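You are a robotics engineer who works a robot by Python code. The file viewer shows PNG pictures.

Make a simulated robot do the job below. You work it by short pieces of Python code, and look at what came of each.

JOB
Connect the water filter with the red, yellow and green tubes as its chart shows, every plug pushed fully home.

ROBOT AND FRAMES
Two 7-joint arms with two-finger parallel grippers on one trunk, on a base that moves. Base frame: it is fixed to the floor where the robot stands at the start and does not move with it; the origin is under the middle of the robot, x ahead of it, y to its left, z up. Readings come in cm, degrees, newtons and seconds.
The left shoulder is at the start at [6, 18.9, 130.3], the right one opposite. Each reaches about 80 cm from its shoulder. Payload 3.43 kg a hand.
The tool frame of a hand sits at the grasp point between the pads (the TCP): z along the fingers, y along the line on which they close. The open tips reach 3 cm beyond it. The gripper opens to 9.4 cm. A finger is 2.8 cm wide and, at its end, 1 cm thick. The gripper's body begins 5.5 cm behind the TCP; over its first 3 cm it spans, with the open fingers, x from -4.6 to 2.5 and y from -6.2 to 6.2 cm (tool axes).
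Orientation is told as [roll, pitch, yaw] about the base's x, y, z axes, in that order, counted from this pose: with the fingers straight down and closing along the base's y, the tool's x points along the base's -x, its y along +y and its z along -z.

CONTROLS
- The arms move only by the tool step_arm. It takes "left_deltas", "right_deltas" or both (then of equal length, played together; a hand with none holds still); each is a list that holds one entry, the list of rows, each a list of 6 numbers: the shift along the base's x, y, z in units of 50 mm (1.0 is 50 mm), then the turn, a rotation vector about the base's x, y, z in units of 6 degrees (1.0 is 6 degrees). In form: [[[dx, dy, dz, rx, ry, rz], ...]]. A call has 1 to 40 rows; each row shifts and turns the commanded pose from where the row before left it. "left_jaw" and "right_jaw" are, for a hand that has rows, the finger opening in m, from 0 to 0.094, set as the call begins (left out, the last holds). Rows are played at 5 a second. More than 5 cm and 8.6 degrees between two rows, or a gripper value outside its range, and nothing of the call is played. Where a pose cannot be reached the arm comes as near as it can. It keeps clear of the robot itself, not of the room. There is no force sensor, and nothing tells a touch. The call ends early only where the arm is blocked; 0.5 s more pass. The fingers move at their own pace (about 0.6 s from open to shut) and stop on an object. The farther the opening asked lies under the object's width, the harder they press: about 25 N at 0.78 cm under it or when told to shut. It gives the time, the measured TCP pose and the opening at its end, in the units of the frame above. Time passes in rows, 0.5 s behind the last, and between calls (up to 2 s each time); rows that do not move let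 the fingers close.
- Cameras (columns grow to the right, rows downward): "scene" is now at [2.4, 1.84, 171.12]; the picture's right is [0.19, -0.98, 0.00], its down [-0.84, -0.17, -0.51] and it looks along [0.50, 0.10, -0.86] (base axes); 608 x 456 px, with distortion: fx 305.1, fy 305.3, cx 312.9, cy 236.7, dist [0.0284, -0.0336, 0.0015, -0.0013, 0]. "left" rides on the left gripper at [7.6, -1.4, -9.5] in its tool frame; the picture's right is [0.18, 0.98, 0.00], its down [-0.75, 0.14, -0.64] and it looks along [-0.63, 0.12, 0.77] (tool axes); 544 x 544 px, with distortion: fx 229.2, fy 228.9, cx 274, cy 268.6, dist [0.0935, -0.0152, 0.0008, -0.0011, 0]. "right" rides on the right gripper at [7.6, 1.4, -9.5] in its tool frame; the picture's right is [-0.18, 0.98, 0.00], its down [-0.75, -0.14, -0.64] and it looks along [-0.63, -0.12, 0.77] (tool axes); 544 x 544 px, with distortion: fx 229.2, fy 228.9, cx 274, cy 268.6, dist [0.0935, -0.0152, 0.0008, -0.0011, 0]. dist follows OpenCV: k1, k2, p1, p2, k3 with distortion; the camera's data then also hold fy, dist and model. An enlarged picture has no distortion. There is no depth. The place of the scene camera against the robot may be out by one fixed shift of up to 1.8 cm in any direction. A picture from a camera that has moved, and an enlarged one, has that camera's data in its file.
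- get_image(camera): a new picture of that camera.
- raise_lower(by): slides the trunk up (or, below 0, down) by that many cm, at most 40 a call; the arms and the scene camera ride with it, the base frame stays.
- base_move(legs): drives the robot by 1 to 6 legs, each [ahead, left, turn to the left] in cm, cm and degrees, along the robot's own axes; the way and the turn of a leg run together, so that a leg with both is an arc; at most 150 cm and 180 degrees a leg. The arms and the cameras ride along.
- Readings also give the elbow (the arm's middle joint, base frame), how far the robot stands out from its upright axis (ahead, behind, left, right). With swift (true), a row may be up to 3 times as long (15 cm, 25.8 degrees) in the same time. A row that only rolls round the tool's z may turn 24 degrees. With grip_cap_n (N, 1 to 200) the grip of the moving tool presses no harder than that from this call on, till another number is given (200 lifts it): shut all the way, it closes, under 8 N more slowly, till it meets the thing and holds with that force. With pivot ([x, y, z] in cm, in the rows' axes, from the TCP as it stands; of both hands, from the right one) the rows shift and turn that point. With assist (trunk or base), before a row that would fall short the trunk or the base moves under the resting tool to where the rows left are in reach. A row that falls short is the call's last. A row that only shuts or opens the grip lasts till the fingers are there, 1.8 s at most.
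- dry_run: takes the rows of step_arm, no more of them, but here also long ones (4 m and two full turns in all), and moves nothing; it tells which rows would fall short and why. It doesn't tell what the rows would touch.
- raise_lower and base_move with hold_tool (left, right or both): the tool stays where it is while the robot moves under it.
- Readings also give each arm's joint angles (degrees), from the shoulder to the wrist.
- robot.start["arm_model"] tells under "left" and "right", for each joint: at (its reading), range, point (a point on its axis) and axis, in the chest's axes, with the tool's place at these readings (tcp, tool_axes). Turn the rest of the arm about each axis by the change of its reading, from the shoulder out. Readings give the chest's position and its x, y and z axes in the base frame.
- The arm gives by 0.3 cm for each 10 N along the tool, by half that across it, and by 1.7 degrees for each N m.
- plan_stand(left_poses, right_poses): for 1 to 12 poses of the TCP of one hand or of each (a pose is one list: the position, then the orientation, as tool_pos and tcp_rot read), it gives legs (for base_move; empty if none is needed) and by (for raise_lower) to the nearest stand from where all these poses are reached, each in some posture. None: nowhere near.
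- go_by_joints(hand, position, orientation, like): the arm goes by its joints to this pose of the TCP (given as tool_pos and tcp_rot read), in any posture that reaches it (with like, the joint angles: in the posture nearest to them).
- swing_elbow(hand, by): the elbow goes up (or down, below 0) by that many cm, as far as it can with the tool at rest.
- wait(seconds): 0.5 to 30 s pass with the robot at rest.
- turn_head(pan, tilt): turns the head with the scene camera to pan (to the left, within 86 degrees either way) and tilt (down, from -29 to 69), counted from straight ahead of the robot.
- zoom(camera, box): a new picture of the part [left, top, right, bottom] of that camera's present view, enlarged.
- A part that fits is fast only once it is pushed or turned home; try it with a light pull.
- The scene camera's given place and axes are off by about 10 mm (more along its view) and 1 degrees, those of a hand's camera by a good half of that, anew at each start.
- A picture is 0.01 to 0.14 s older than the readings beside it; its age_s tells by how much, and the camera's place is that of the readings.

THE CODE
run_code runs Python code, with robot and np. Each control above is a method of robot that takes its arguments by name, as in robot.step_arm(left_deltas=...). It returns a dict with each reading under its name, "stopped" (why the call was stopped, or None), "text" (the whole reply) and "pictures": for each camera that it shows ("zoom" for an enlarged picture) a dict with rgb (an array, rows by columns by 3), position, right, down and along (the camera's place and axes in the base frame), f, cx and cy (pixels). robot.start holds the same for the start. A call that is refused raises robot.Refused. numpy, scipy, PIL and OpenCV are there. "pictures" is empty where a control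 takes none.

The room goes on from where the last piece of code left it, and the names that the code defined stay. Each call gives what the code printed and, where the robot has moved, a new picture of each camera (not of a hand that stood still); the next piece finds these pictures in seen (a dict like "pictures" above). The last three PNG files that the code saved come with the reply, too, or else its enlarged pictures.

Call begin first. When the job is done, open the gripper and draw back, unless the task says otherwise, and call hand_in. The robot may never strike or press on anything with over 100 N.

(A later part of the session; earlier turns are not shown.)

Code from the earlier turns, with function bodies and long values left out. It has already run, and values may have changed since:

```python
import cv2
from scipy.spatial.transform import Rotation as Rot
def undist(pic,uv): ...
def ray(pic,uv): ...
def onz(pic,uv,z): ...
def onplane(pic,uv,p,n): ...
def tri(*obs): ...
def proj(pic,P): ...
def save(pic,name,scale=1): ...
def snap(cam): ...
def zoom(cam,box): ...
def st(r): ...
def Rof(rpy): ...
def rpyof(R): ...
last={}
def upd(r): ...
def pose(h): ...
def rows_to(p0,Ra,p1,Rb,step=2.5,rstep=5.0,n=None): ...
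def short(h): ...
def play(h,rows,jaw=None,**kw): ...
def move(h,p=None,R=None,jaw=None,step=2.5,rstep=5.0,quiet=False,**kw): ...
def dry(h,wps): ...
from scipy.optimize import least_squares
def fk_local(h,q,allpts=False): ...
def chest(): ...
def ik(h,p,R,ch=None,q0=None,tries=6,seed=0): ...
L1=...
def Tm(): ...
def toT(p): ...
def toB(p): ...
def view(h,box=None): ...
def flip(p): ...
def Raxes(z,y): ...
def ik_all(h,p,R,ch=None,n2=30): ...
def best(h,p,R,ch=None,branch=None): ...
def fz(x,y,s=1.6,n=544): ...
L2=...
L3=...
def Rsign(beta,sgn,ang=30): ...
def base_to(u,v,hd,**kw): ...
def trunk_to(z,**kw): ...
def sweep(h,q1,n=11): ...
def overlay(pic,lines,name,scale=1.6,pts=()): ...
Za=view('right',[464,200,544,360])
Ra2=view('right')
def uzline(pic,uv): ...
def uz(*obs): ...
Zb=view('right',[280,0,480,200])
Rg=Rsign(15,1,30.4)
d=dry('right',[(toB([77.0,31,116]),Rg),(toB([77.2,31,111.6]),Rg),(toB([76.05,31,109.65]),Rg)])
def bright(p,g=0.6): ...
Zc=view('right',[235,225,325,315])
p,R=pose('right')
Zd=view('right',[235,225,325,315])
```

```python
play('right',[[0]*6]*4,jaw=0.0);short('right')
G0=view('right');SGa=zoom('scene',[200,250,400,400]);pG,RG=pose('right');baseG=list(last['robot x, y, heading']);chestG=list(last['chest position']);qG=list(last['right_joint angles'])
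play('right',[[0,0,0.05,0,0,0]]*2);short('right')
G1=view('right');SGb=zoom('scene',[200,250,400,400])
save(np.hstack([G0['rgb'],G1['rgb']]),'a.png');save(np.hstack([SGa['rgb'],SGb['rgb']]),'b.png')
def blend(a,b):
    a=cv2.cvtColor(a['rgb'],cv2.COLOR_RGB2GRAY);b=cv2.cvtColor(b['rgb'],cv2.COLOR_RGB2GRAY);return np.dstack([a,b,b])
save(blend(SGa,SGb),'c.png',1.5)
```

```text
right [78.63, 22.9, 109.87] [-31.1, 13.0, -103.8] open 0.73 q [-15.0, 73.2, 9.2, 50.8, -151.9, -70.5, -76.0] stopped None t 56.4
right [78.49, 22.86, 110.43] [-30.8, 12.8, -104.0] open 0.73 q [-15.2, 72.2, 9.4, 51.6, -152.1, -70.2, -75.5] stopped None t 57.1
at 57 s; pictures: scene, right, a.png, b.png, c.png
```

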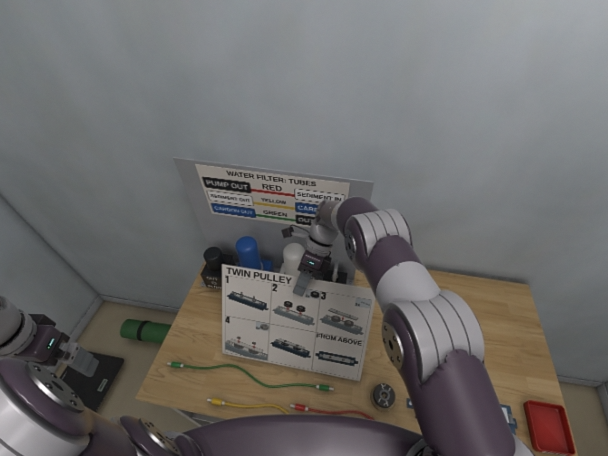

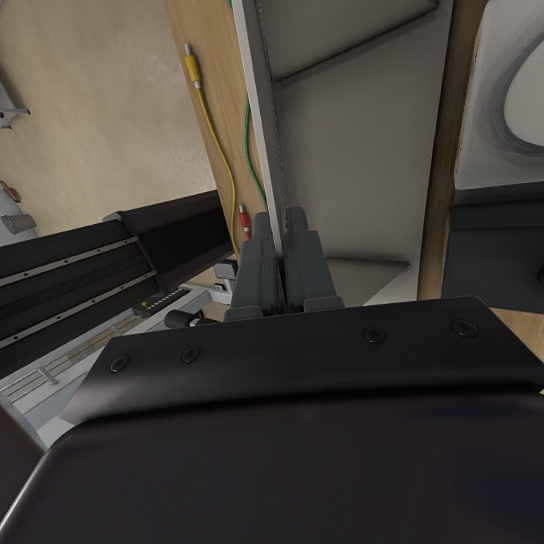

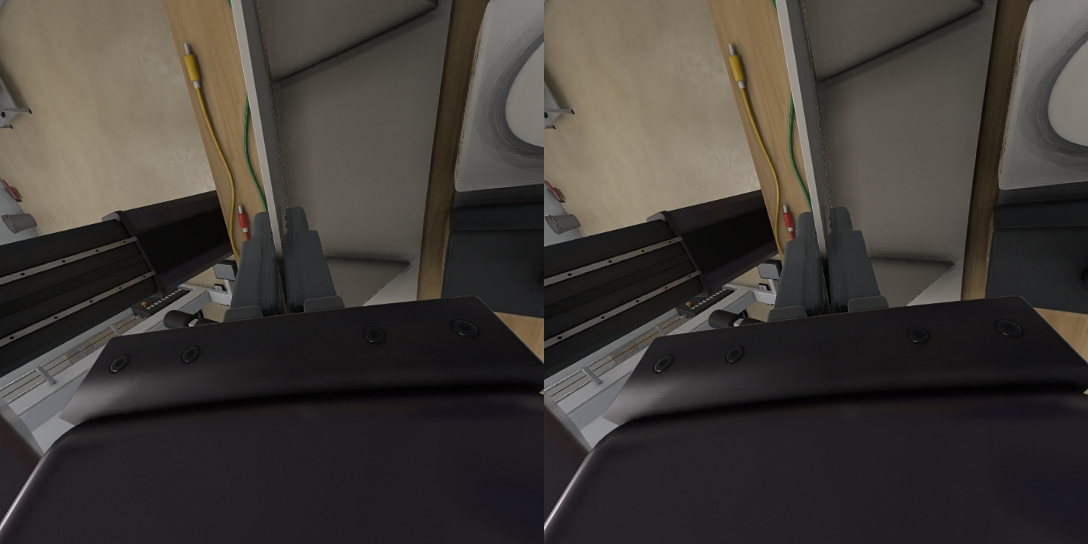

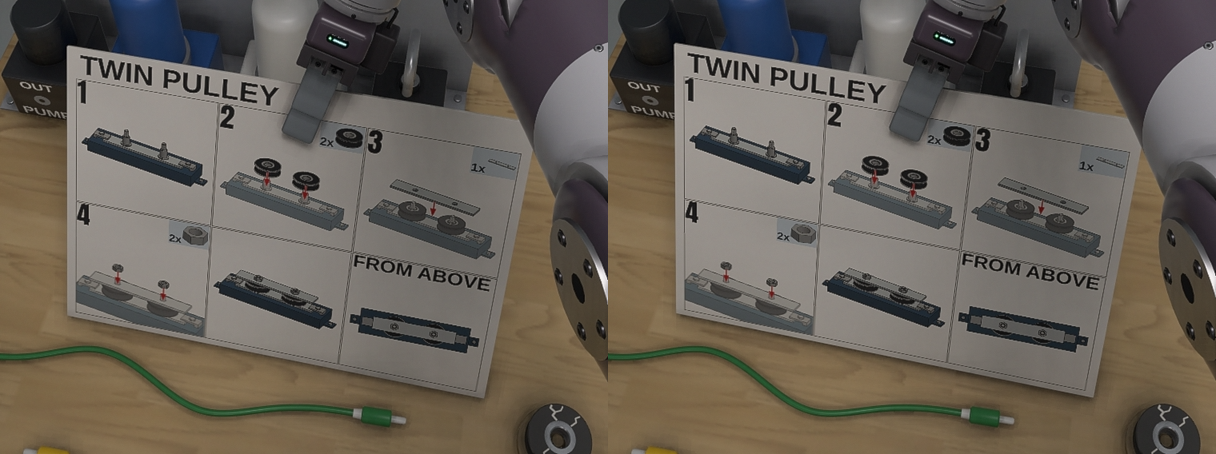

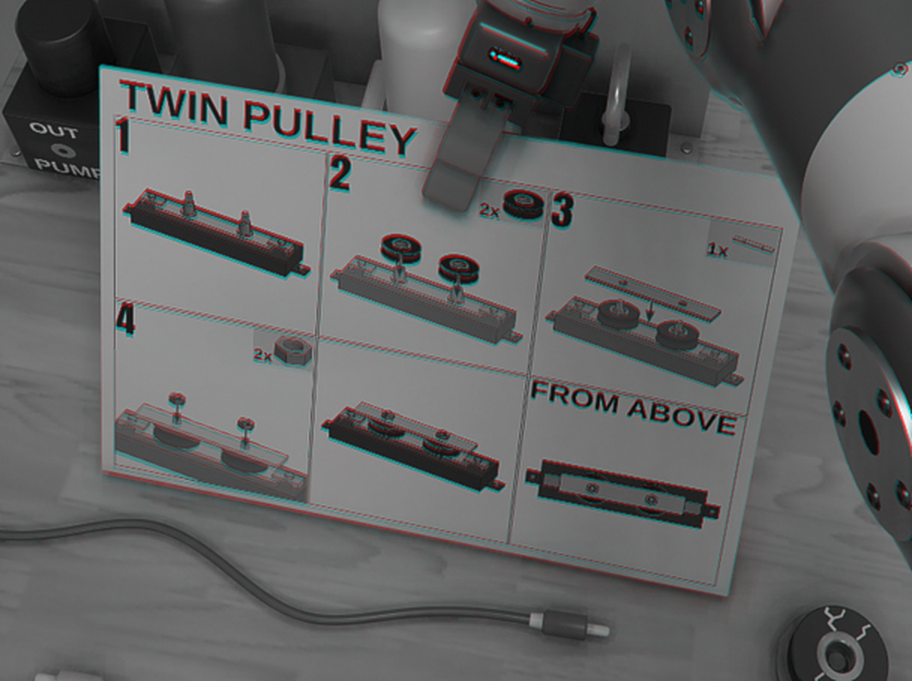

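```python
gT=toT(pG);print(gT)
move('right',toB(gT+[-1,0,3]),RG,step=0.7)
move('right',toB(gT+[-7,0,10]),RG,step=1.2)
G2=view('right');save(blend(G0,G2),'a.png',1.3)
```

```text
[ 75.80555482  30.99362447 109.87      ]
right [77.71, 23.04, 112.85] [-31.4, 12.8, -103.6] open 0.73 q [-15.5, 67.2, 10.6, 55.6, -151.9, -70.7, -75.7] stopped None t 58.4
right [71.62, 23.53, 119.85] [-31.3, 13.3, -103.7] open 0.73 q [-18.5, 45.6, 17.4, 76.2, -148.9, -64.4, -77.2] stopped None t 60.6
at 61 s; pictures: scene, right, a.png
```

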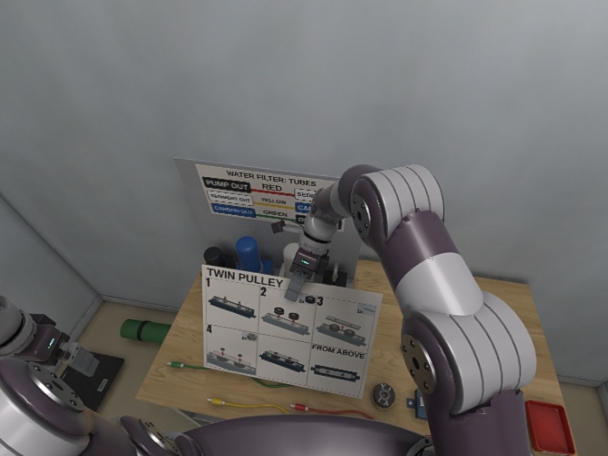

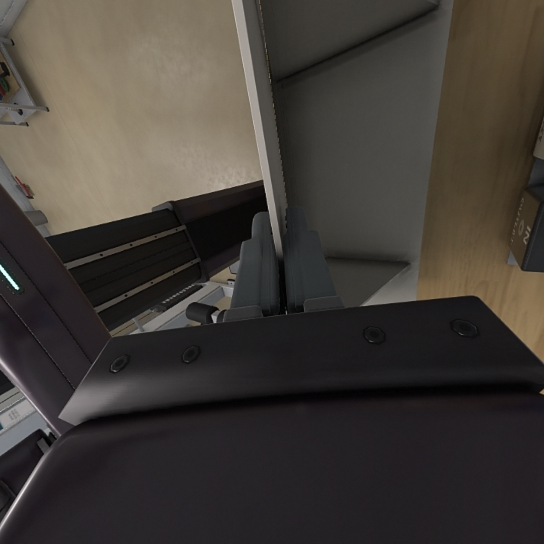

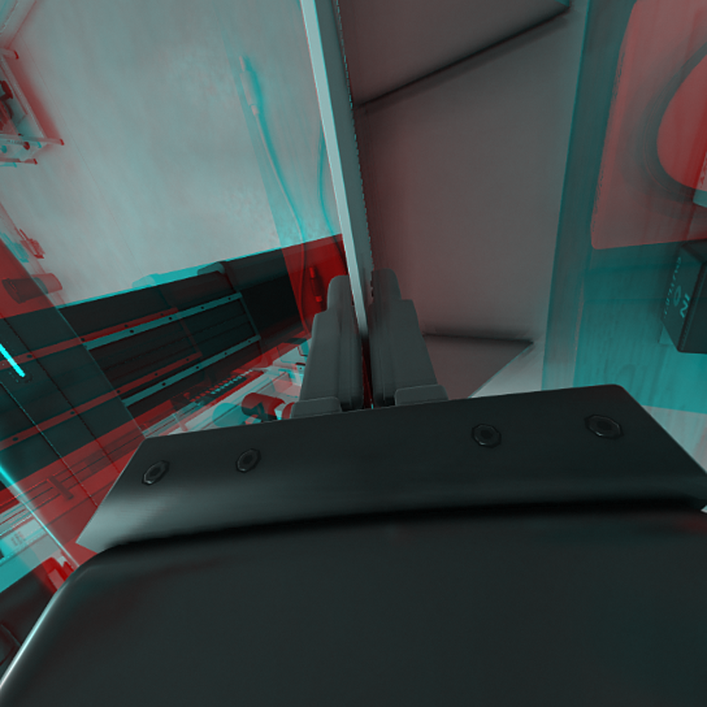

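```python
wps=[(toB([67,15,124]),RG),(toB([63,-6,127]),RG)]
d=dry('right',wps)
if 'fall short' not in d['text']:
    for p,R in wps: move('right',p,R,step=1.5)
    print(last['right_elbow'],toT(last['right_elbow']))
```

```text
right hand would fall short: row 3, 4 (row 3: joint 5 at its end (1 is at the shoulder); short by 2.1 cm and 0.0 degrees; no clear posture reaches the last pose from here; it does with the base 7.1 cm ahead and -7.1 to the left; it does with the tool turned by [7.0, -11.0, -8.0] degrees about the base axes; with assist the robot looks for a place from which the rows are in reach)
at 61 s; pictures: scene
```

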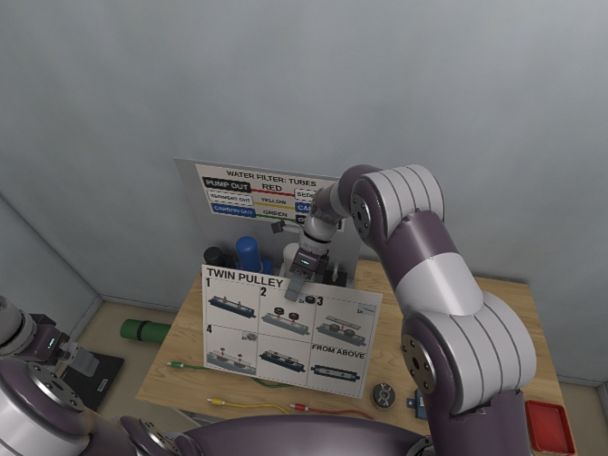

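```python
sc=np.array([toB(p) for p in ([61.1,52.6,84.7],[61.1,9.6,84.7],[80.6,52.6,84.7],[80.6,9.6,84.7],[77.3,52.6,111.5],[77.3,9.6,111.5])])
sc_tool=(sc-pG)@RG
def sign_corners(p,R): return np.array([toT(p+R@s) for s in sc_tool])
def Rz(a): return Rot.from_euler('z',a,degrees=True).as_matrix()
b=toB([20,28,0]);ch=[b[0],b[1],140,-6]
for tp,yw in (([62,33,125],-10),([64,20,126],-25),([64,5,127],-45),([61,-8,128],-65),([57,-17,128],-80)):
    print(tp,yw,best('right',toB(tp),Rz(yw)@RG,ch,'f'));print(sign_corners(toB(tp),Rz(yw)@RG).round(0).tolist())
```

```text
[62, 33, 125] -10 (15, [-21.0, 53.0, -9.0, 90.0, -149.0, -68.0, -72.0])
[[51.0, 57.0, 100.0], [44.0, 14.0, 100.0], [70.0, 53.0, 100.0], [63.0, 11.0, 100.0], [67.0, 54.0, 127.0], [60.0, 12.0, 127.0]]
[64, 20, 126] -25 (14, [-3.0, 48.0, -9.0, 100.0, -150.0, -65.0, -77.0])
[[60.0, 46.0, 101.0], [42.0, 7.0, 101.0], [77.0, 38.0, 101.0], [59.0, -1.0, 101.0], [74.0, 39.0, 128.0], [56.0, -0.0, 128.0]]
[64, 5, 127] -45 (13, [20.0, 45.0, -9.0, 103.0, -151.0, -66.0, -78.0])
[[69.0, 31.0, 102.0], [38.0, 0.0, 102.0], [83.0, 17.0, 102.0], [52.0, -14.0, 102.0], [80.0, 19.0, 129.0], [50.0, -11.0, 129.0]]
[61, -8, 128] -65 (13, [39.0, 45.0, -9.0, 100.0, -151.0, -68.0, -77.0])
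[[74.0, 14.0, 103.0], [35.0, -4.0, 103.0], [83.0, -3.0, 103.0], [44.0, -21.0, 103.0], [81.0, -0.0, 130.0], [42.0, -18.0, 130.0]]
[57, -17, 128] -80 (13, [53.0, 47.0, -9.0, 96.0, -151.0, -69.0, -75.0])
[[76.0, 1.0, 103.0], [33.0, -6.0, 103.0], [79.0, -18.0, 103.0], [37.0, -25.0, 103.0], [79.0, -15.0, 130.0], [36.0, -22.0, 130.0]]
at 61 s; pictures: none, as the robot has not moved
```

```python
move('right',toB(gT+[-7,0,14]),RG,step=1.5)
base_to(20,28,0);short('right');print(toT(pose('right')[0]))
wps=[(toB(tp),Rz(yw)@RG) for tp,yw in (([64,20,126],-25),([64,5,127],-45),([61,-8,128],-65),([57,-17,128],-80))]
d=dry('right',wps)
if 'fall short' not in d['text']:
    for p,R in wps:
        r=move('right',p,R,step=1.5,rstep=2.5)
        if r['stopped']: break
upd(robot.turn_head(pan=5,tilt=55))
G3=view('right');save(blend(G0,G3),'a.png')
```

```text
right [71.71, 23.53, 123.82] [-31.1, 13.1, -104.0] open 0.73 q [-18.5, 41.1, 15.9, 77.8, -149.9, -67.8, -74.3] stopped None t 61.5
base [20.3 28.3] -0.2 None
right [65.23, 24.82, 123.77] [-31.2, 13.0, -114.3] open 0.73 q [-18.5, 41.2, 15.8, 77.7, -150.0, -67.9, -74.1] stopped None t 64.1
[ 62.27826678  31.5024251  123.77      ]
every row is in reach
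right [65.6, 12.99, 125.99] [-30.9, 12.8, -128.9] open 0.73 q [-2.0, 33.3, 17.9, 85.2, -150.7, -66.9, -76.1] stopped None t 66.2
right [64.32, -1.59, 127.09] [-31.2, 13.2, -148.7] open 0.73 q [19.9, 31.1, 18.2, 86.5, -151.6, -68.4, -77.4] stopped None t 69.3
right [59.77, -14.22, 127.93] [-30.9, 13.0, -168.8] open 0.73 q [39.6, 31.3, 17.4, 85.0, -152.0, -70.0, -76.0] stopped None t 71.9
right [54.85, -22.84, 127.74] [-31.3, 12.8, 176.2] open 0.73 q [53.4, 34.9, 16.1, 80.5, -151.8, -72.0, -73.9] stopped None t 73.8
at 75 s; pictures: scene, right, left, a.png
```

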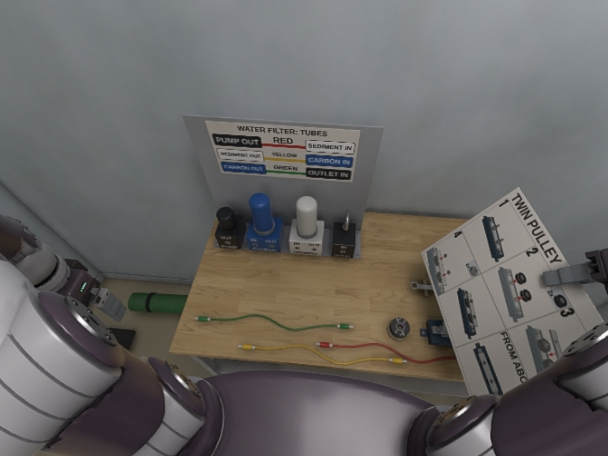

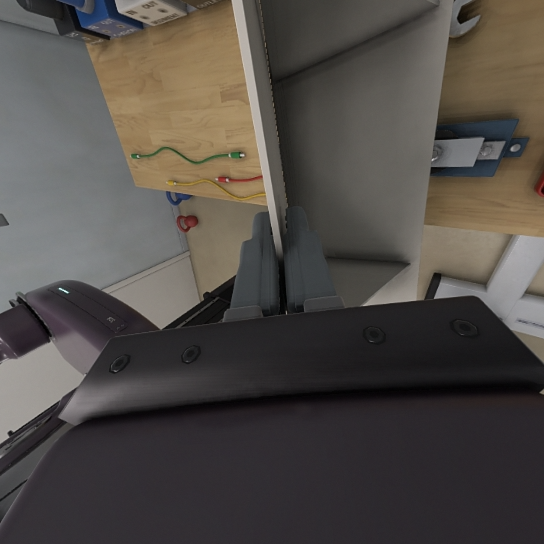

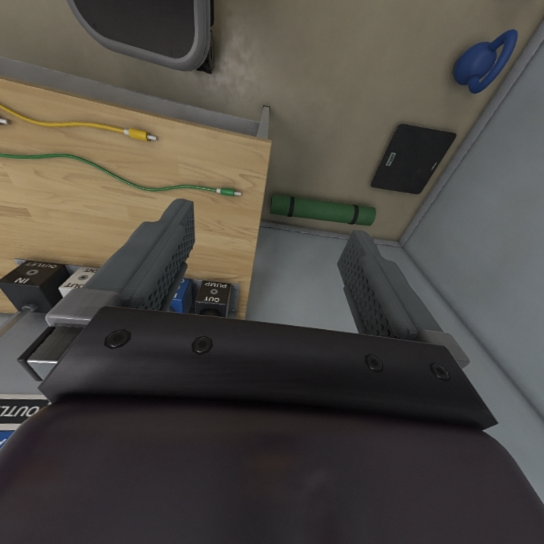

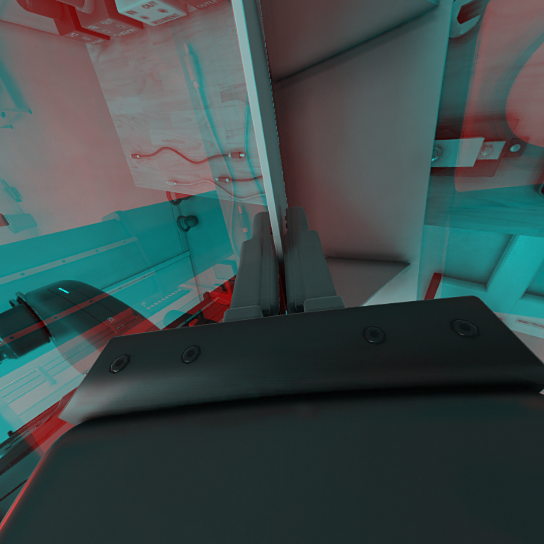

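```python
S5=snap('scene')
zs=zoom('scene',[205,175,375,302]);save(zs,'a.png',1.5)
def RT(pitch,yaw,roll=0): return Tm()@Rof([roll,pitch,yaw])
for bu in (20,24):
  for cz in (122,128,134):
    b=toB([bu,28,0]);ch=[b[0],b[1],cz,-6]
    print(bu,cz,[best('left',toB([80.5,v,91.5]),RT(-22,0),ch,'n') for v in (63,38,21)])
    print('    pick',[best('left',toB(p),RT(-22,yw),ch,'n') for p,yw in (([51,25,88],90),([48,48,88],90),([58,30,88],-90),([55,40,88],-135))])
```

```text
20 122 [(37, [19.0, 64.0, 12.0, 67.0, 24.0, 18.0, -40.0]), (42, [-11.0, 57.0, 20.0, 69.0, -17.0, 13.0, 26.0]), (26, [-29.0, 74.0, 3.0, 56.0, -22.0, 29.0, 46.0])]
    pick [(13, [-50.0, 38.0, 53.0, 68.0, -22.0, 41.0, 159.0]), (41, [-16.0, 30.0, 53.0, 106.0, 82.0, -21.0, 26.0]), (49, [-16.0, 45.0, 32.0, 98.0, -88.0, -21.0, 14.0]), (16, [-2.0, 24.0, 74.0, 61.0, 26.0, 39.0, -156.0])]
20 128 [(39, [19.0, 71.0, 16.0, 57.0, 26.0, 16.0, -43.0]), (44, [-11.0, 67.0, 20.0, 62.0, -22.0, 11.0, 31.0]), (27, [-29.0, 84.0, 3.0, 47.0, -23.0, 28.0, 47.0])]
    pick [(13, [-50.0, 46.0, 62.0, 51.0, -22.0, 41.0, 159.0]), (46, [-16.0, 47.0, 49.0, 100.0, 67.0, -23.0, 42.0]), (58, [-16.0, 54.0, 37.0, 87.0, -81.0, -22.0, 7.0]), (15, [-2.0, 36.0, 78.0, 47.0, 27.0, 38.0, -157.0])]
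20 134 [(38, [19.0, 83.0, 16.0, 46.0, 25.0, 17.0, -42.0]), (45, [-11.0, 78.0, 20.0, 51.0, -22.0, 10.0, 32.0]), (24, [-29.0, 99.0, -1.0, 33.0, -20.0, 31.0, 45.0])]
    pick [(14, [-50.0, 60.0, 62.0, 37.0, -22.0, 41.0, 158.0]), (52, [-16.0, 64.0, 41.0, 95.0, 60.0, -25.0, 50.0]), (58, [-16.0, 67.0, 32.0, 80.0, -75.0, -22.0, 1.0]), (15, [-2.0, 51.0, 78.0, 32.0, 27.0, 38.0, -157.0])]
24 122 [(43, [21.0, 55.0, 20.0, 75.0, 38.0, 12.0, -57.0]), (48, [-11.0, 50.0, 24.0, 79.0, -39.0, 7.0, 49.0]), (33, [-31.0, 66.0, 7.0, 69.0, -31.0, 22.0, 59.0])]
    pick [(11, [-54.0, 27.0, 70.0, 60.0, -19.0, 42.0, 161.0]), (36, [-19.0, 28.0, 57.0, 111.0, 68.0, -22.0, 45.0]), (49, [-18.0, 36.0, 45.0, 98.0, -75.0, -22.0, 3.0]), (13, [-2.0, 15.0, 82.0, 66.0, 28.0, 36.0, -159.0])]
24 128 [(45, [21.0, 65.0, 20.0, 68.0, 50.0, 10.0, -69.0]), (50, [-11.0, 59.0, 28.0, 69.0, -60.0, 5.0, 70.0]), (35, [-31.0, 74.0, 12.0, 59.0, -34.0, 20.0, 61.0])]
    pick [(12, [-54.0, 38.0, 78.0, 41.0, -19.0, 43.0, 160.0]), (42, [-19.0, 46.0, 53.0, 104.0, 55.0, -25.0, 59.0]), (54, [-18.0, 51.0, 41.0, 93.0, -63.0, -24.0, -10.0]), (16, [-2.0, 77.0, -9.0, 121.0, 70.0, 17.0, 156.0])]
24 134 [(46, [21.0, 75.0, 20.0, 59.0, 55.0, 9.0, -74.0]), (51, [-11.0, 69.0, 28.0, 60.0, -75.0, 4.0, 86.0]), (35, [-31.0, 85.0, 12.0, 47.0, -33.0, 20.0, 61.0])]
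    pick [(12, [-54.0, 53.0, 78.0, 25.0, -19.0, 43.0, 160.0]), (49, [-19.0, 64.0, 45.0, 98.0, 49.0, -28.0, 65.0]), (58, [-18.0, 67.0, 32.0, 88.0, -56.0, -25.0, -17.0]), (20, [-2.0, 86.0, -5.0, 110.0, 74.0, 17.0, 152.0])]
at 75 s; pictures: a.png
```

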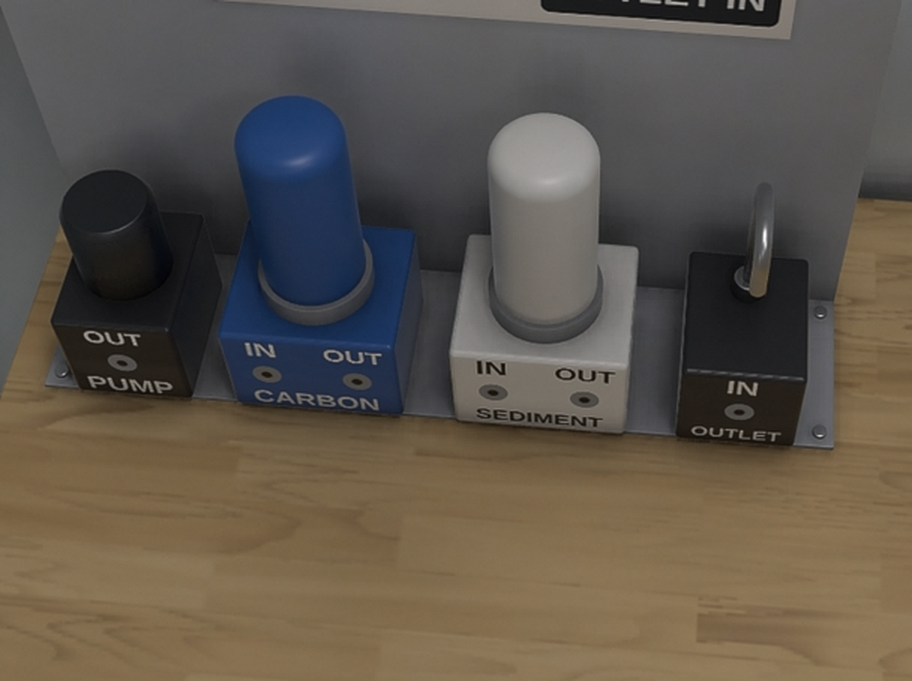

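```python
trunk_to(130,hold_tool='right');short('right')
wps=[(toB([52,62,108]),RT(-10,0)),(toB([68,57,97]),RT(-25,0))]
d=dry('left',wps)
if 'fall short' not in d['text']:
    for p,R in wps: move('left',p,R)
SOCK={'pump':[82.8,63.2,89.2],'cin':[82.85,53.3,89.2],'cout':[82.9,47.05,89.2],'sin':[82.95,37.8,89.2],'sout':[83,31.55,89.2],'out':[83,21.3,89.2]}
V=view('left');overlay(V,[],'a.png',pts=[toB(p) for p in SOCK.values()]+[pose('left')[0]])
```

```text
chest [23.02, 25.94, 130.35] None
right [54.84, -22.85, 127.78] [-31.3, 12.8, 176.2] open 0.73 q [53.4, 29.0, 10.4, 77.7, -153.2, -84.6, -67.2] stopped None t 77.0
every row is in reach
left [58.16, 56.29, 108.11] [0.0, -10.0, -6.0] open 9.41 q [34.3, 4.1, 47.5, 112.0, 35.0, 9.8, -68.4] stopped None t 79.6
left [73.36, 49.62, 96.59] [0.0, -24.8, -5.8] open 9.41 q [16.9, 17.1, 88.6, 46.9, 64.5, 7.7, -79.4] stopped None t 81.9
at 82 s; pictures: scene, left, a.png
```

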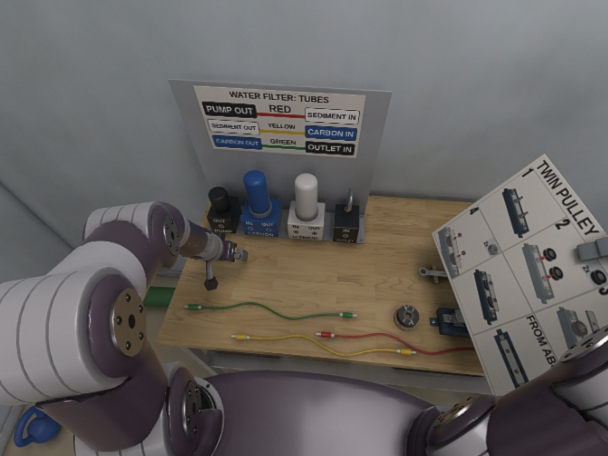

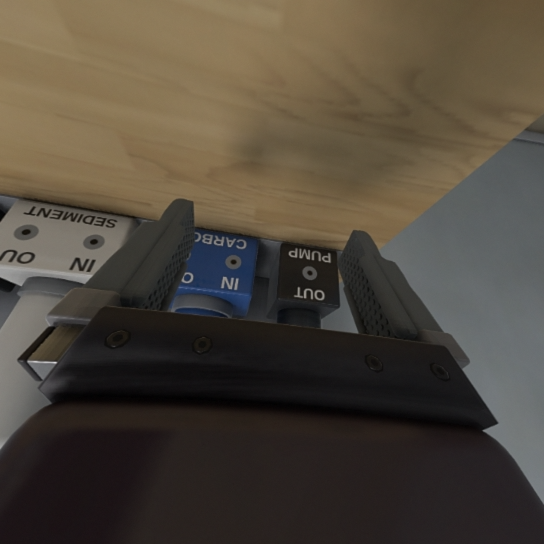

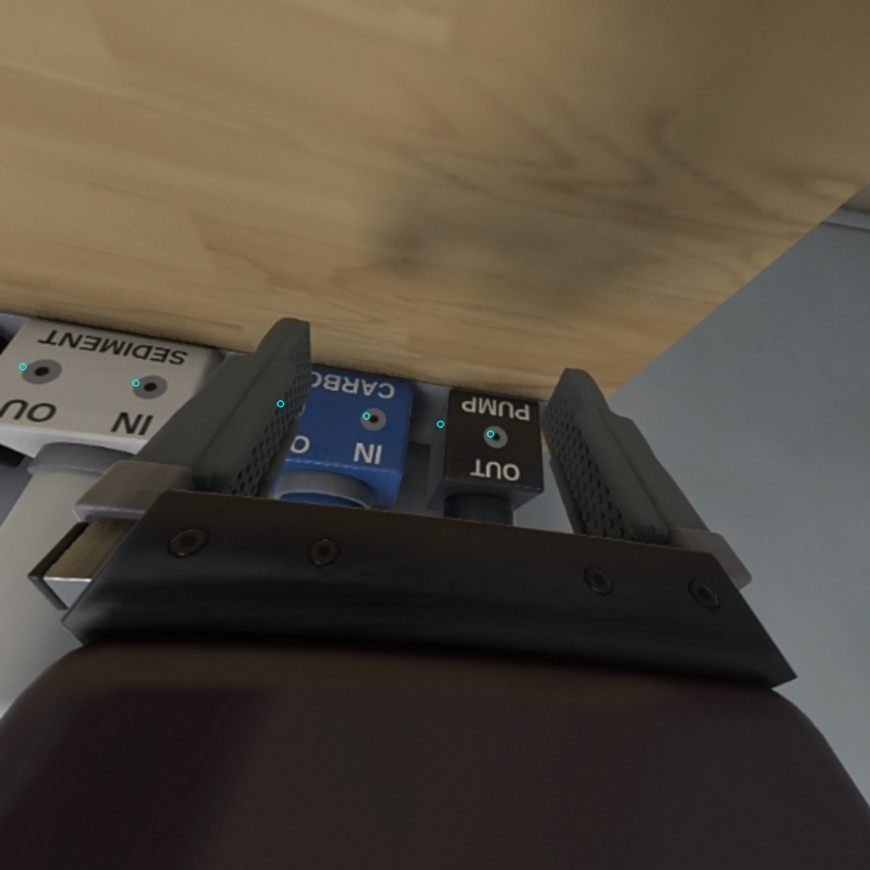

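```python
CAL={'left':np.zeros(6)}
def corr(pic,d=None):
    if d is None: d=CAL.get(pic.get('hand'),np.zeros(6))
    M=np.stack([pic['right'],pic['down'],pic['along']],1);U,_,Vt=np.linalg.svd(M);M=U@Vt
    q=dict(pic);q['position']=np.array(pic['position'])+M@d[:3];M2=M@Rot.from_rotvec(d[3:],degrees=True).as_matrix()
    q['right'],q['down'],q['along']=M2.T;return q
def rectify(pic,o,ex,ey,half=(2.2,2.2),res=40):
    xs=np.arange(-half[0],half[0],1/res)+.5/res;ys=np.arange(-half[1],half[1],1/res)+.5/res
    X,Y=np.meshgrid(xs,ys);P=np.array(o)+X.reshape(-1,1)*np.array(ex)+Y.reshape(-1,1)*np.array(ey)
    C=(P-pic['position'])@np.stack([pic['right'],pic['down'],pic['along']],1)
    x=C[:,0]/C[:,2];y=C[:,1]/C[:,2]
    if pic.get('dist') is not None:
        k1,k2,p1,p2,k3=pic['dist'];r2=x*x+y*y;g=1+k1*r2+k2*r2*r2+k3*r2**3
        x,y=x*g+2*p1*x*y+p2*(r2+2*x*x),y*g+p1*(r2+2*y*y)+2*p2*x*y
    mx=(pic['f']*x+pic['cx']).reshape(X.shape).astype(np.float32);my=(pic.get('fy',pic['f'])*y+pic['cy']).reshape(X.shape).astype(np.float32)
    return cv2.remap(pic['rgb'],mx,my,cv2.INTER_LINEAR),xs,ys
EU=toB([1,0,0]);EV=toB([0,1,0]);EZ=np.array([0,0,1.])
def ringscore(im,radii,res=40):
    g=cv2.GaussianBlur(im.astype(np.float32),(0,0),1.2);gx=cv2.Sobel(g,cv2.CV_32F,1,0);gy=cv2.Sobel(g,cv2.CV_32F,0,1)
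    n=int(max(radii)*res)+6;Y,X=np.mgrid[-n:n+1,-n:n+1];Rr=np.hypot(X,Y)+1e-9;tot=1
    mag=np.sqrt((gx**2+gy**2).sum(2))[...,None];nrm=mag+0.3*np.percentile(mag,97)+1
    gx=gx/nrm;gy=gy/nrm
    for r in radii:
        w=np.exp(-.5*((Rr-r*res)/1.5)**2);w/=w.sum()
        s=cv2.filter2D(gx,-1,(w*X/Rr).astype(np.float32))+cv2.filter2D(gy,-1,(w*Y/Rr).astype(np.float32))
        tot=tot*np.linalg.norm(s,axis=2)
    return tot**(1/len(radii))
def subpk(s):
    j,i=np.unravel_index(np.argmax(s[1:-1,1:-1]),(s.shape[0]-2,s.shape[1]-2));j+=1;i+=1
    f=lambda a,b,c:0.5*(a-c)/(a-2*b+c)
    return i+f(s[j,i-1],s[j,i],s[j,i+1]),j+f(s[j-1,i],s[j,i],s[j+1,i]),s[j,i]
RAD=[0.33,0.9]
def find_sock(name,full,h='left',half=2.2):
    P=toB(SOCK[name]);c=corr(full);uv=proj(c,P)[0];dist=np.linalg.norm(P-c['position'])
    b=max(46,229*half*1.3/dist)
    if not(12<uv[0]<532 and 12<uv[1]<325): return None
    x0=np.clip(uv[0]-b,0,544-2*b);y0=np.clip(uv[1]-b,0,544-2*b)
    z=view(h,[x0,y0,x0+2*b,y0+2*b]);cz=corr(z)
    im,xs,ys=rectify(cz,P,-EV,-EZ,(half,half));i,j,s=subpk(ringscore(im,RAD))
    Q=P-EV*np.interp(i,np.arange(len(xs)),xs)-EZ*np.interp(j,np.arange(len(ys)),ys)
    uvz=proj(cz,Q)[0];im=im.copy()
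    for r in RAD: cv2.circle(im,(int(i*16),int(j*16)),int(r*40*16),(255,0,255),1,cv2.LINE_AA,4)
    zz={k:v for k,v in z.items() if k!='rgb'}
    return dict(name=name,pic=zz,uv=uvz,score=float(s),im=im,Q=toT(Q))
obs=[find_sock(n,V) for n in SOCK];obs=[o for o in obs if o]
for o in obs: print(o['name'],round(o['score'],2),o['Q'].round(2))
save(np.hstack([o['im'] for o in obs]),'a.png',1.3)
```

```text
pump 0.49 [82.8  63.68 89.42]
cin 0.51 [82.85 53.92 89.41]
cout 0.2 [82.9  47.62 90.72]
sin 0.48 [82.95 38.75 89.38]
sout 0.45 [83.   32.65 89.36]
at 82 s; pictures: a.png
```

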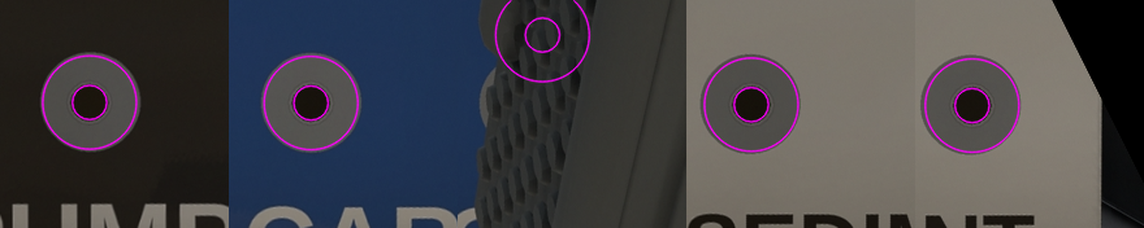

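```python
RAD=[0.33,0.95]
OBS=[];VIEWS=[]
def collect():
    V=view('left');VIEWS.append(V);out=[]
    for n in SOCK:
        o=find_sock(n,V)
        if o and o['score']>0.38: o['view']=len(VIEWS)-1;out.append(o)
    OBS.extend(out);print([(o['name'],round(o['score'],2)) for o in out])
collect()
poses=[([71,58,96],(-25,-40)),([70,46,99],(-15,-20)),([72,45,96],(-35,0)),([70,36,98],(-20,35)),([72,27,96],(-25,0)),([70,33,100],(-15,-35)),([66,40,102],(-10,10,12)),([70,48,97],(-25,25,-12)),([64,45,104],(-20,0))]
for p,a in poses:
    d=robot.dry_run(left_deltas=[[[float(x) for x in r] for r in rows_to(*pose('left'),toB(p),RT(*a),step=10,rstep=15)]])
    if 'fall short' in d['text']: print('skip',p,d['text']);continue
    move('left',toB(p),RT(*a));collect()
```

```text
[('pump', 0.61), ('cin', 0.63), ('sin', 0.61), ('sout', 0.57)]
left [76.83, 50.21, 96.34] [0.1, -25.3, -46.4] open 9.41 q [23.6, 35.3, 74.0, 35.0, 46.0, 32.3, -102.6] stopped None t 84.3
[('pump', 0.62), ('cin', 0.65), ('cout', 0.65), ('sin', 0.61)]
left [74.44, 38.23, 98.87] [0.0, -15.1, -25.6] open 9.41 q [1.2, 29.5, 57.4, 67.7, 26.2, 12.4, -45.7] stopped None t 85.8
[('pump', 0.61), ('cout', 0.68), ('sin', 0.59), ('sout', 0.58)]
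skip [72, 45, 96] left hand would fall short: row 2 (row 2: joint 3 at its end (1 is at the shoulder); short by 0.8 cm and 7.0 degrees; another posture of the arm reaches the last pose; with assist the robot looks for a place from which the rows are in reach)
left [73.3, 28.49, 98.02] [0.1, -20.0, 28.7] open 9.41 q [-21.3, 28.2, 74.4, 42.1, -36.1, 28.7, 87.2] stopped None t 88.5
[('pump', 0.53), ('cin', 0.57), ('cout', 0.62), ('sin', 0.55)]
left [74.36, 19.43, 96.14] [-0.1, -24.5, -5.8] open 9.41 q [-27.9, 37.7, 68.2, 39.9, -43.1, 16.5, 67.8] stopped None t 90.7
[('cin', 0.58), ('cout', 0.65), ('sout', 0.61), ('out', 0.55)]
left [73.28, 25.38, 99.93] [-0.2, -15.1, -41.3] open 9.41 q [-15.3, 33.6, 50.0, 67.7, 20.2, 15.2, -38.7] stopped None t 93.1
[('cout', 0.66), ('sin', 0.46), ('sout', 0.63), ('out', 0.57)]
left [69.77, 32.89, 101.91] [12.1, -10.1, 4.3] open 9.41 q [-17.4, 23.8, 57.7, 69.6, -32.2, 29.5, 57.3] stopped None t 95.5
[('cin', 0.6), ('cout', 0.64), ('sin', 0.59)]
left [74.51, 40.49, 97.17] [-12.0, -25.0, 19.1] open 9.41 q [2.4, 17.2, 87.7, 49.0, -49.9, -2.2, 70.6] stopped None t 97.2
[('pump', 0.59), ('cin', 0.59), ('cout', 0.64), ('sin', 0.58), ('sout', 0.57)]
left [68.4, 37.95, 103.93] [0.2, -20.4, -6.4] open 9.41 q [-3.7, 5.4, 68.7, 84.6, -57.9, 1.6, 61.2] stopped None t 98.6
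[('cin', 0.6), ('cout', 0.65), ('sin', 0.59), ('out', 0.57)]
at 99 s; pictures: scene, left, 187_zoom.png, 188_zoom.png, 189_zoom.png
```

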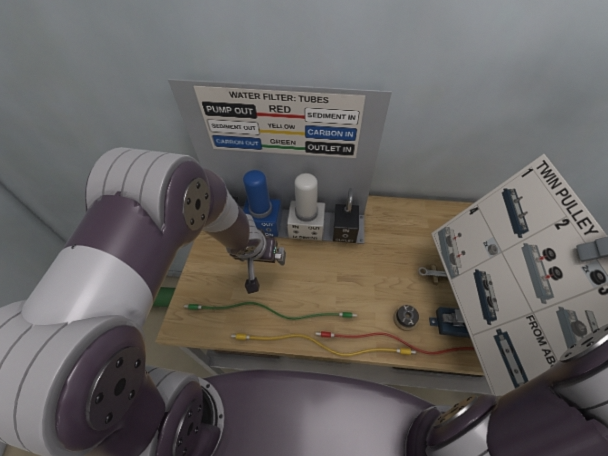

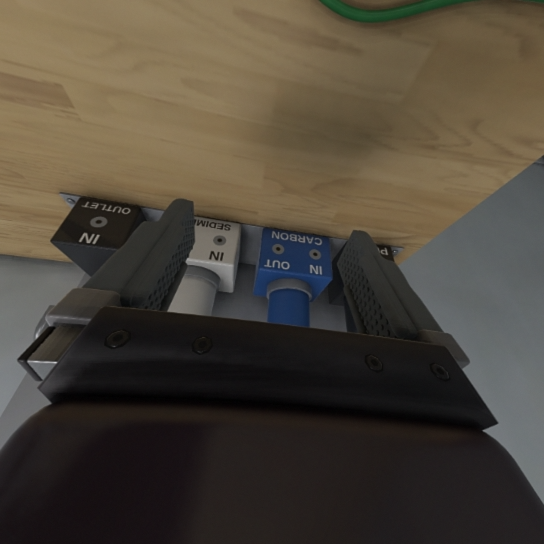

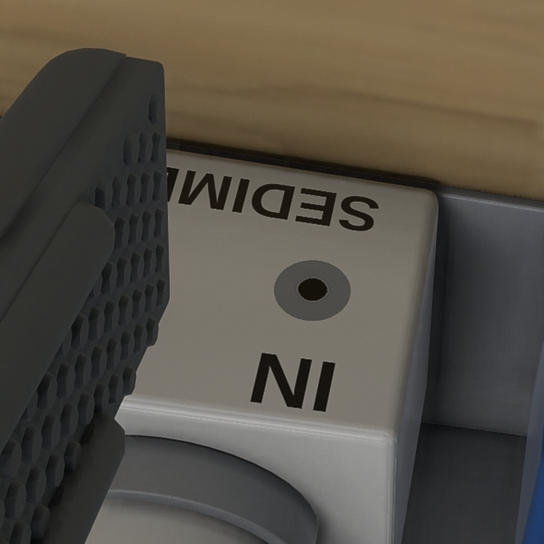

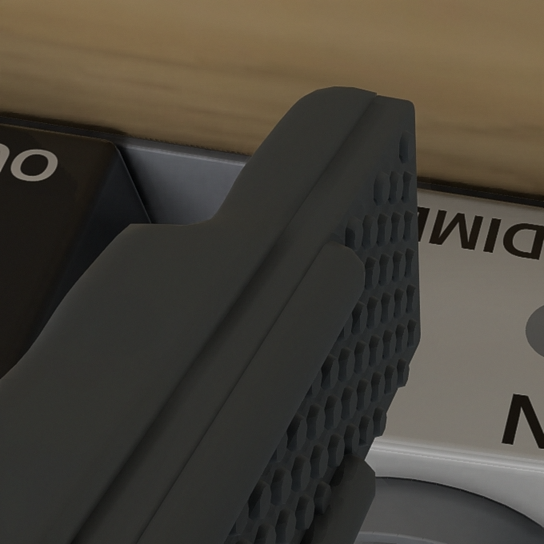

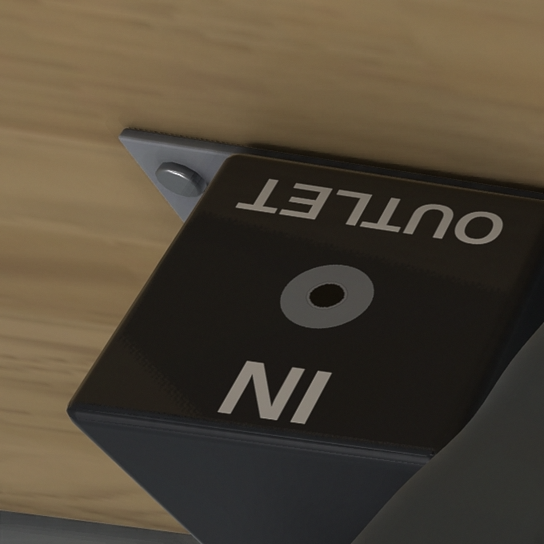

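```python
names=list(SOCK)
def ba(obs,nv):
    def res(x,raw=False):
        d=x[:6];S=x[6:24].reshape(6,3);E=x[24:].reshape(nv,6);r=[]
        for o in obs:
            c=corr(o['pic'],d+E[o['view']]);P=toB(S[names.index(o['name'])])
            e=(proj(c,P)[0]-o['uv'])/o['pic']['f']*np.linalg.norm(P-c['position']);r+=list(e/0.015)
        if raw: return np.array(r)*0.015
        return np.r_[r,d[:3]/0.6,d[3:]/0.6,(E[:,:3]/0.04).ravel(),(E[:,3:]/0.1).ravel()]
    x0=np.r_[np.zeros(6),np.array([SOCK[n] for n in names]).ravel(),np.zeros(6*nv)]
    s=least_squares(res,x0,loss='soft_l1');cov=np.linalg.inv(s.jac.T@s.jac)
    return s.x,np.sqrt(np.diag(cov)),res(s.x,True)
x,sd,rr=ba(OBS,len(VIEWS))
np.set_printoptions(suppress=True,linewidth=150)
print(x[:6].round(3),sd[:6].round(3));print(x[6:24].reshape(6,3).round(2),sd[6:9].round(2));print(x[24:].reshape(-1,6).round(2));print(np.abs(rr).max(),rr.std())
for V in VIEWS[:4]:
    p,R=V['tcp'];print((R.T@(V['position']-p)).round(2),(R.T@V['along']).round(4),(R.T@V['right']).round(4))
```

```text
[-0.005  0.03  -0.001  0.3    0.67  -0.274] [0.077 0.185 0.131 0.107 0.173 0.156]
[[82.42 63.89 89.46]
 [82.57 54.22 89.45]
 [82.67 48.23 89.44]
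 [82.8  39.22 89.44]
 [82.9  33.21 89.43]
 [83.06 23.1  89.42]] [0.11 0.08 0.21]
[[ 0.    0.02 -0.02 -0.06 -0.05  0.02]
 [ 0.    0.01 -0.   -0.   -0.    0.03]
 [-0.03 -0.    0.04  0.01 -0.04  0.01]
 [-0.02 -0.02 -0.02  0.04 -0.   -0.  ]
 [ 0.01  0.04 -0.   -0.12  0.01  0.01]
 [ 0.01 -0.02 -0.02  0.04  0.06 -0.07]
 [ 0.01 -0.01  0.    0.    0.04  0.06]
 [ 0.03 -0.01  0.09  0.05  0.06 -0.06]
 [-0.01 -0.   -0.01  0.01 -0.06 -0.02]]
0.010689943373443044 0.0028938139414729966
[ 7.49 -1.45 -9.46] [-0.6301  0.1176  0.7676] [0.1838 0.983  0.0002]
[ 7.7  -1.52 -9.47] [-0.6309  0.1181  0.7669] [0.1841 0.9828 0.0002]
[ 7.86 -1.34 -9.53] [-0.6318  0.1148  0.7666] [0.1814 0.9834 0.0021]
[ 7.55 -1.33 -9.52] [-0.6311  0.1178  0.7667] [0.1847 0.9828 0.001 ]
at 99 s; pictures: none, as the robot has not moved
```

```python
CAL['left']=x[:6].copy()
SB={n:toB(x[6:24].reshape(6,3)[i]) for i,n in enumerate(names)}
dv=SB['pump']-SB['out'];YAW=float(np.degrees(np.arctan2(dv[1],dv[0]))-90);print(YAW)
EU=toB([1,0,0]);EV=toB([0,1,0])
SOCK={n:toT(SB[n]) for n in names};print({n:SOCK[n].round(2).tolist() for n in names})
print('grasp of sign',toT(pG),'corners',sign_corners(pG,RG).round(1))
r=robot.get_image(camera='left');print([k for k in r]);V=r['pictures']['left']
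r=upd(robot.wait(seconds=0.5));V=view('left');p,R=pose('left')
print((R.T@(V['position']-p)).round(2),(R.T@V['along']).round(4),(R.T@V['right']).round(4))
print(robot.start['pictures']['left']['position'],robot.start['pictures']['left']['along'],robot.start['pictures']['left']['right'])
c=corr(V)
ims_=[]
for s in (1,-1):
    im,xs,ys=rectify(c,p+s*4.7*R[:,1],R[:,0],R[:,2],(4,4),50)
    im=(255*(im/255.)**0.55).astype(np.uint8).copy()
    for k in range(-3,4):
        cv2.line(im,(200+50*k,0),(200+50*k,399),(255,255,0) if k==0 else (90,90,200),1);cv2.line(im,(0,200+50*k),(399,200+50*k),(255,255,0) if k==0 else (90,90,200),1)
    ims_.append(im)
save(np.hstack(ims_),'a.png',1.3)
```

```text
-5.095854180641652
{'pump': [83.42, 62.58, 89.46], 'cin': [83.42, 52.91, 89.45], 'cout': [83.43, 46.92, 89.44], 'sin': [83.41, 37.91, 89.44], 'sout': [83.41, 31.9, 89.43], 'out': [83.42, 21.78, 89.42]}
grasp of sign [ 76.28518558  29.79357918 109.87      ] corners [[ 61.9  51.6  84.7]
 [ 61.2   8.6  84.7]
 [ 81.4  51.3  84.7]
 [ 80.7   8.3  84.7]
 [ 78.1  51.4 111.5]
 [ 77.4   8.4 111.5]]
['stopped', 'text', 'taken', 'pictures']
[ 7.73 -1.57 -9.49] [-0.6313  0.1213  0.766 ] [ 0.1854  0.9826 -0.0028]
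[ 18.73  47.   116.89] [ 0.6303  0.1174 -0.7674] [-0.1837  0.983  -0.0004]
at 99 s; pictures: scene, a.png
```

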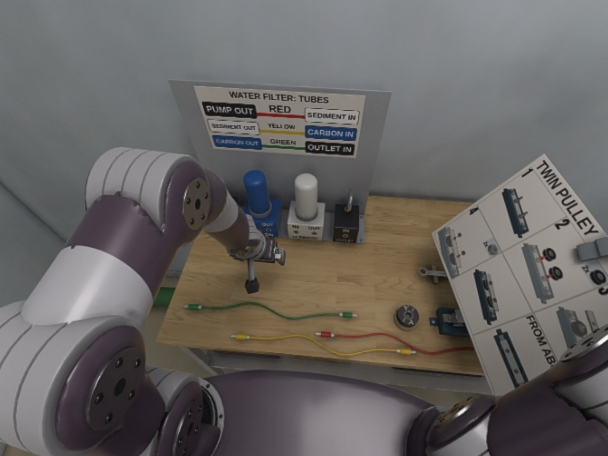

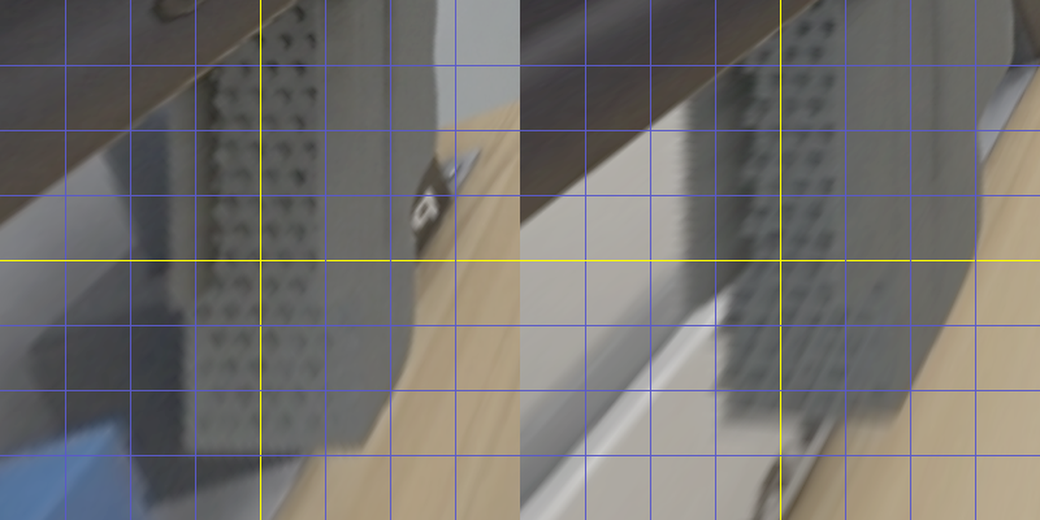

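```python
S6=seen['scene']
for nm,uv in dict(redL=(325,334),yelL=(241,337),yelR=(406,352),grL=(193,307),grR=(347,315)).items(): print(nm,toT(onz(S6,uv,86.2)).round(1))
print(toT(onplane(S6,(346,229),SB['out'],EU)))
# nominal mount from all left views
Ms=[];Ps=[]
for V in VIEWS+[L1,L2,L3]:
    p,R=V['tcp'];Ms.append(R.T@np.stack([V['right'],V['down'],V['along']],1));Ps.append(R.T@(V['position']-p))
MM=Rot.from_matrix(np.array(Ms)).mean().as_matrix();print(MM.round(4),np.mean(Ps,0).round(2));PM=np.array([7.6,-1.42,-9.5])
def toolpose(pic):
    M=np.stack([pic['right'],pic['down'],pic['along']],1);U,_,Vt=np.linalg.svd(M);R=U@Vt@MM.T
    return np.array(pic['position'])-R@PM,R
def show(h='left'):
    p,R=toolpose(snap(h));print('T pose',toT(p).round(2),rpyof(Tm().T@R).round(1))
wps=[(toB([56,32,102]),RT(-15,45)),(toB([51,25,96]),RT(-20,88))]
d=dry('left',wps)
if 'fall short' not in d['text']:
    for p,R in wps: move('left',p,R,jaw=0.05)
    show()
```

```text
redL [50.5 27.  86.2]
yelL [48.1 50.2 86.2]
yelR [47.2  5.  86.2]
grL [55.9 66.  86.2]
grR [56.4 20.9 86.2]
[83.41626324 21.80651678 91.44528514]
[[ 0.1836 -0.7538 -0.6309]
 [ 0.983   0.141   0.1177]
 [ 0.0002 -0.6418  0.7669]] [ 7.64 -1.42 -9.48]
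every row is in reach
left [58.6, 26.93, 101.77] [0.3, -15.1, 40.0] open 4.97 q [-34.8, 1.3, 83.0, 70.3, -34.1, 27.3, 111.7] stopped None t 101.5
left [53.03, 20.36, 96.13] [0.0, -20.0, 83.1] open 4.97 q [-49.0, 25.7, 78.0, 48.6, -19.0, 44.3, 153.8] stopped None t 103.8
T pose [51.07 25.03 96.01] [ -0.1 -20.1  88.2]
at 104 s; pictures: scene, left
```

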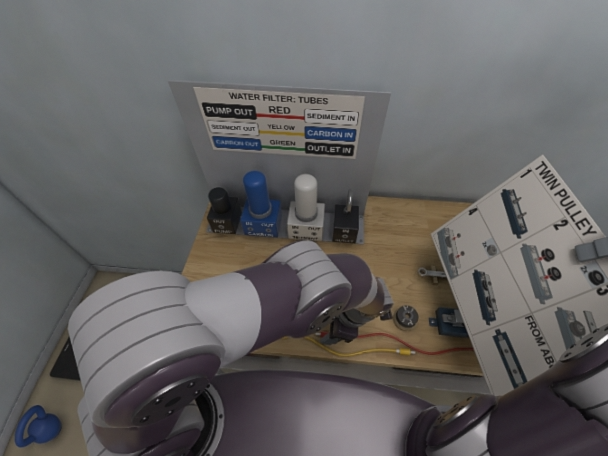

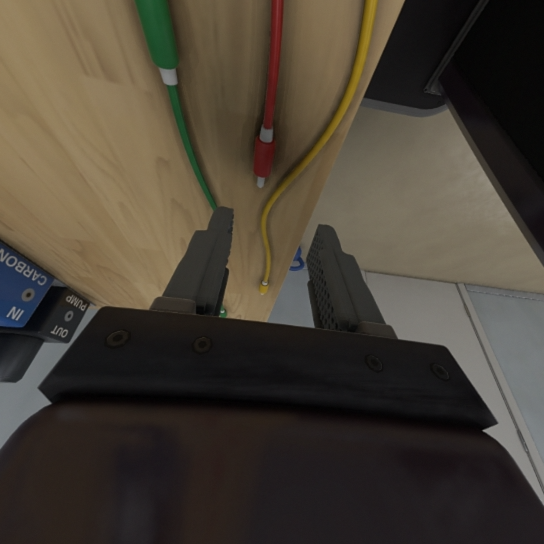

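```python
def zoom_at(P,b=46,h='left'):
    V=view(h);uv=proj(corr(V),P)[0]
    W,H=(608,456) if h=='scene' else (544,544)
    x0=np.clip(uv[0]-b,0,W-2*b);y0=np.clip(uv[1]-b,0,H-2*b)
    return view(h,[x0,y0,x0+2*b,y0+2*b])
Pr=toB([50.8,27,86])
Pr=onz(corr(view('left')),(264,160),85.8);print(toT(Pr))
PZ=[zoom_at(Pr)]
move('left',toB([51,30,94]),RT(0,88));PZ.append(zoom_at(Pr,55))
move('left',toB([52,28,94]),RT(0,30));PZ.append(zoom_at(Pr,55))
save(np.hstack([z['rgb'] for z in PZ]),'a.png')
```

```text
[52.19989276 26.11389968 85.8       ]
left [53.38, 25.42, 94.02] [-0.2, 0.1, 82.4] open 4.97 q [-33.4, 15.2, 84.5, 66.6, 0.0, 13.4, 122.0] stopped None t 105.3
left [54.47, 23.13, 93.96] [0.1, 0.0, 25.1] open 4.97 q [-35.2, 20.0, 80.3, 63.3, 0.3, 16.3, 66.1] stopped None t 108.1
at 108 s; pictures: scene, left, a.png
```

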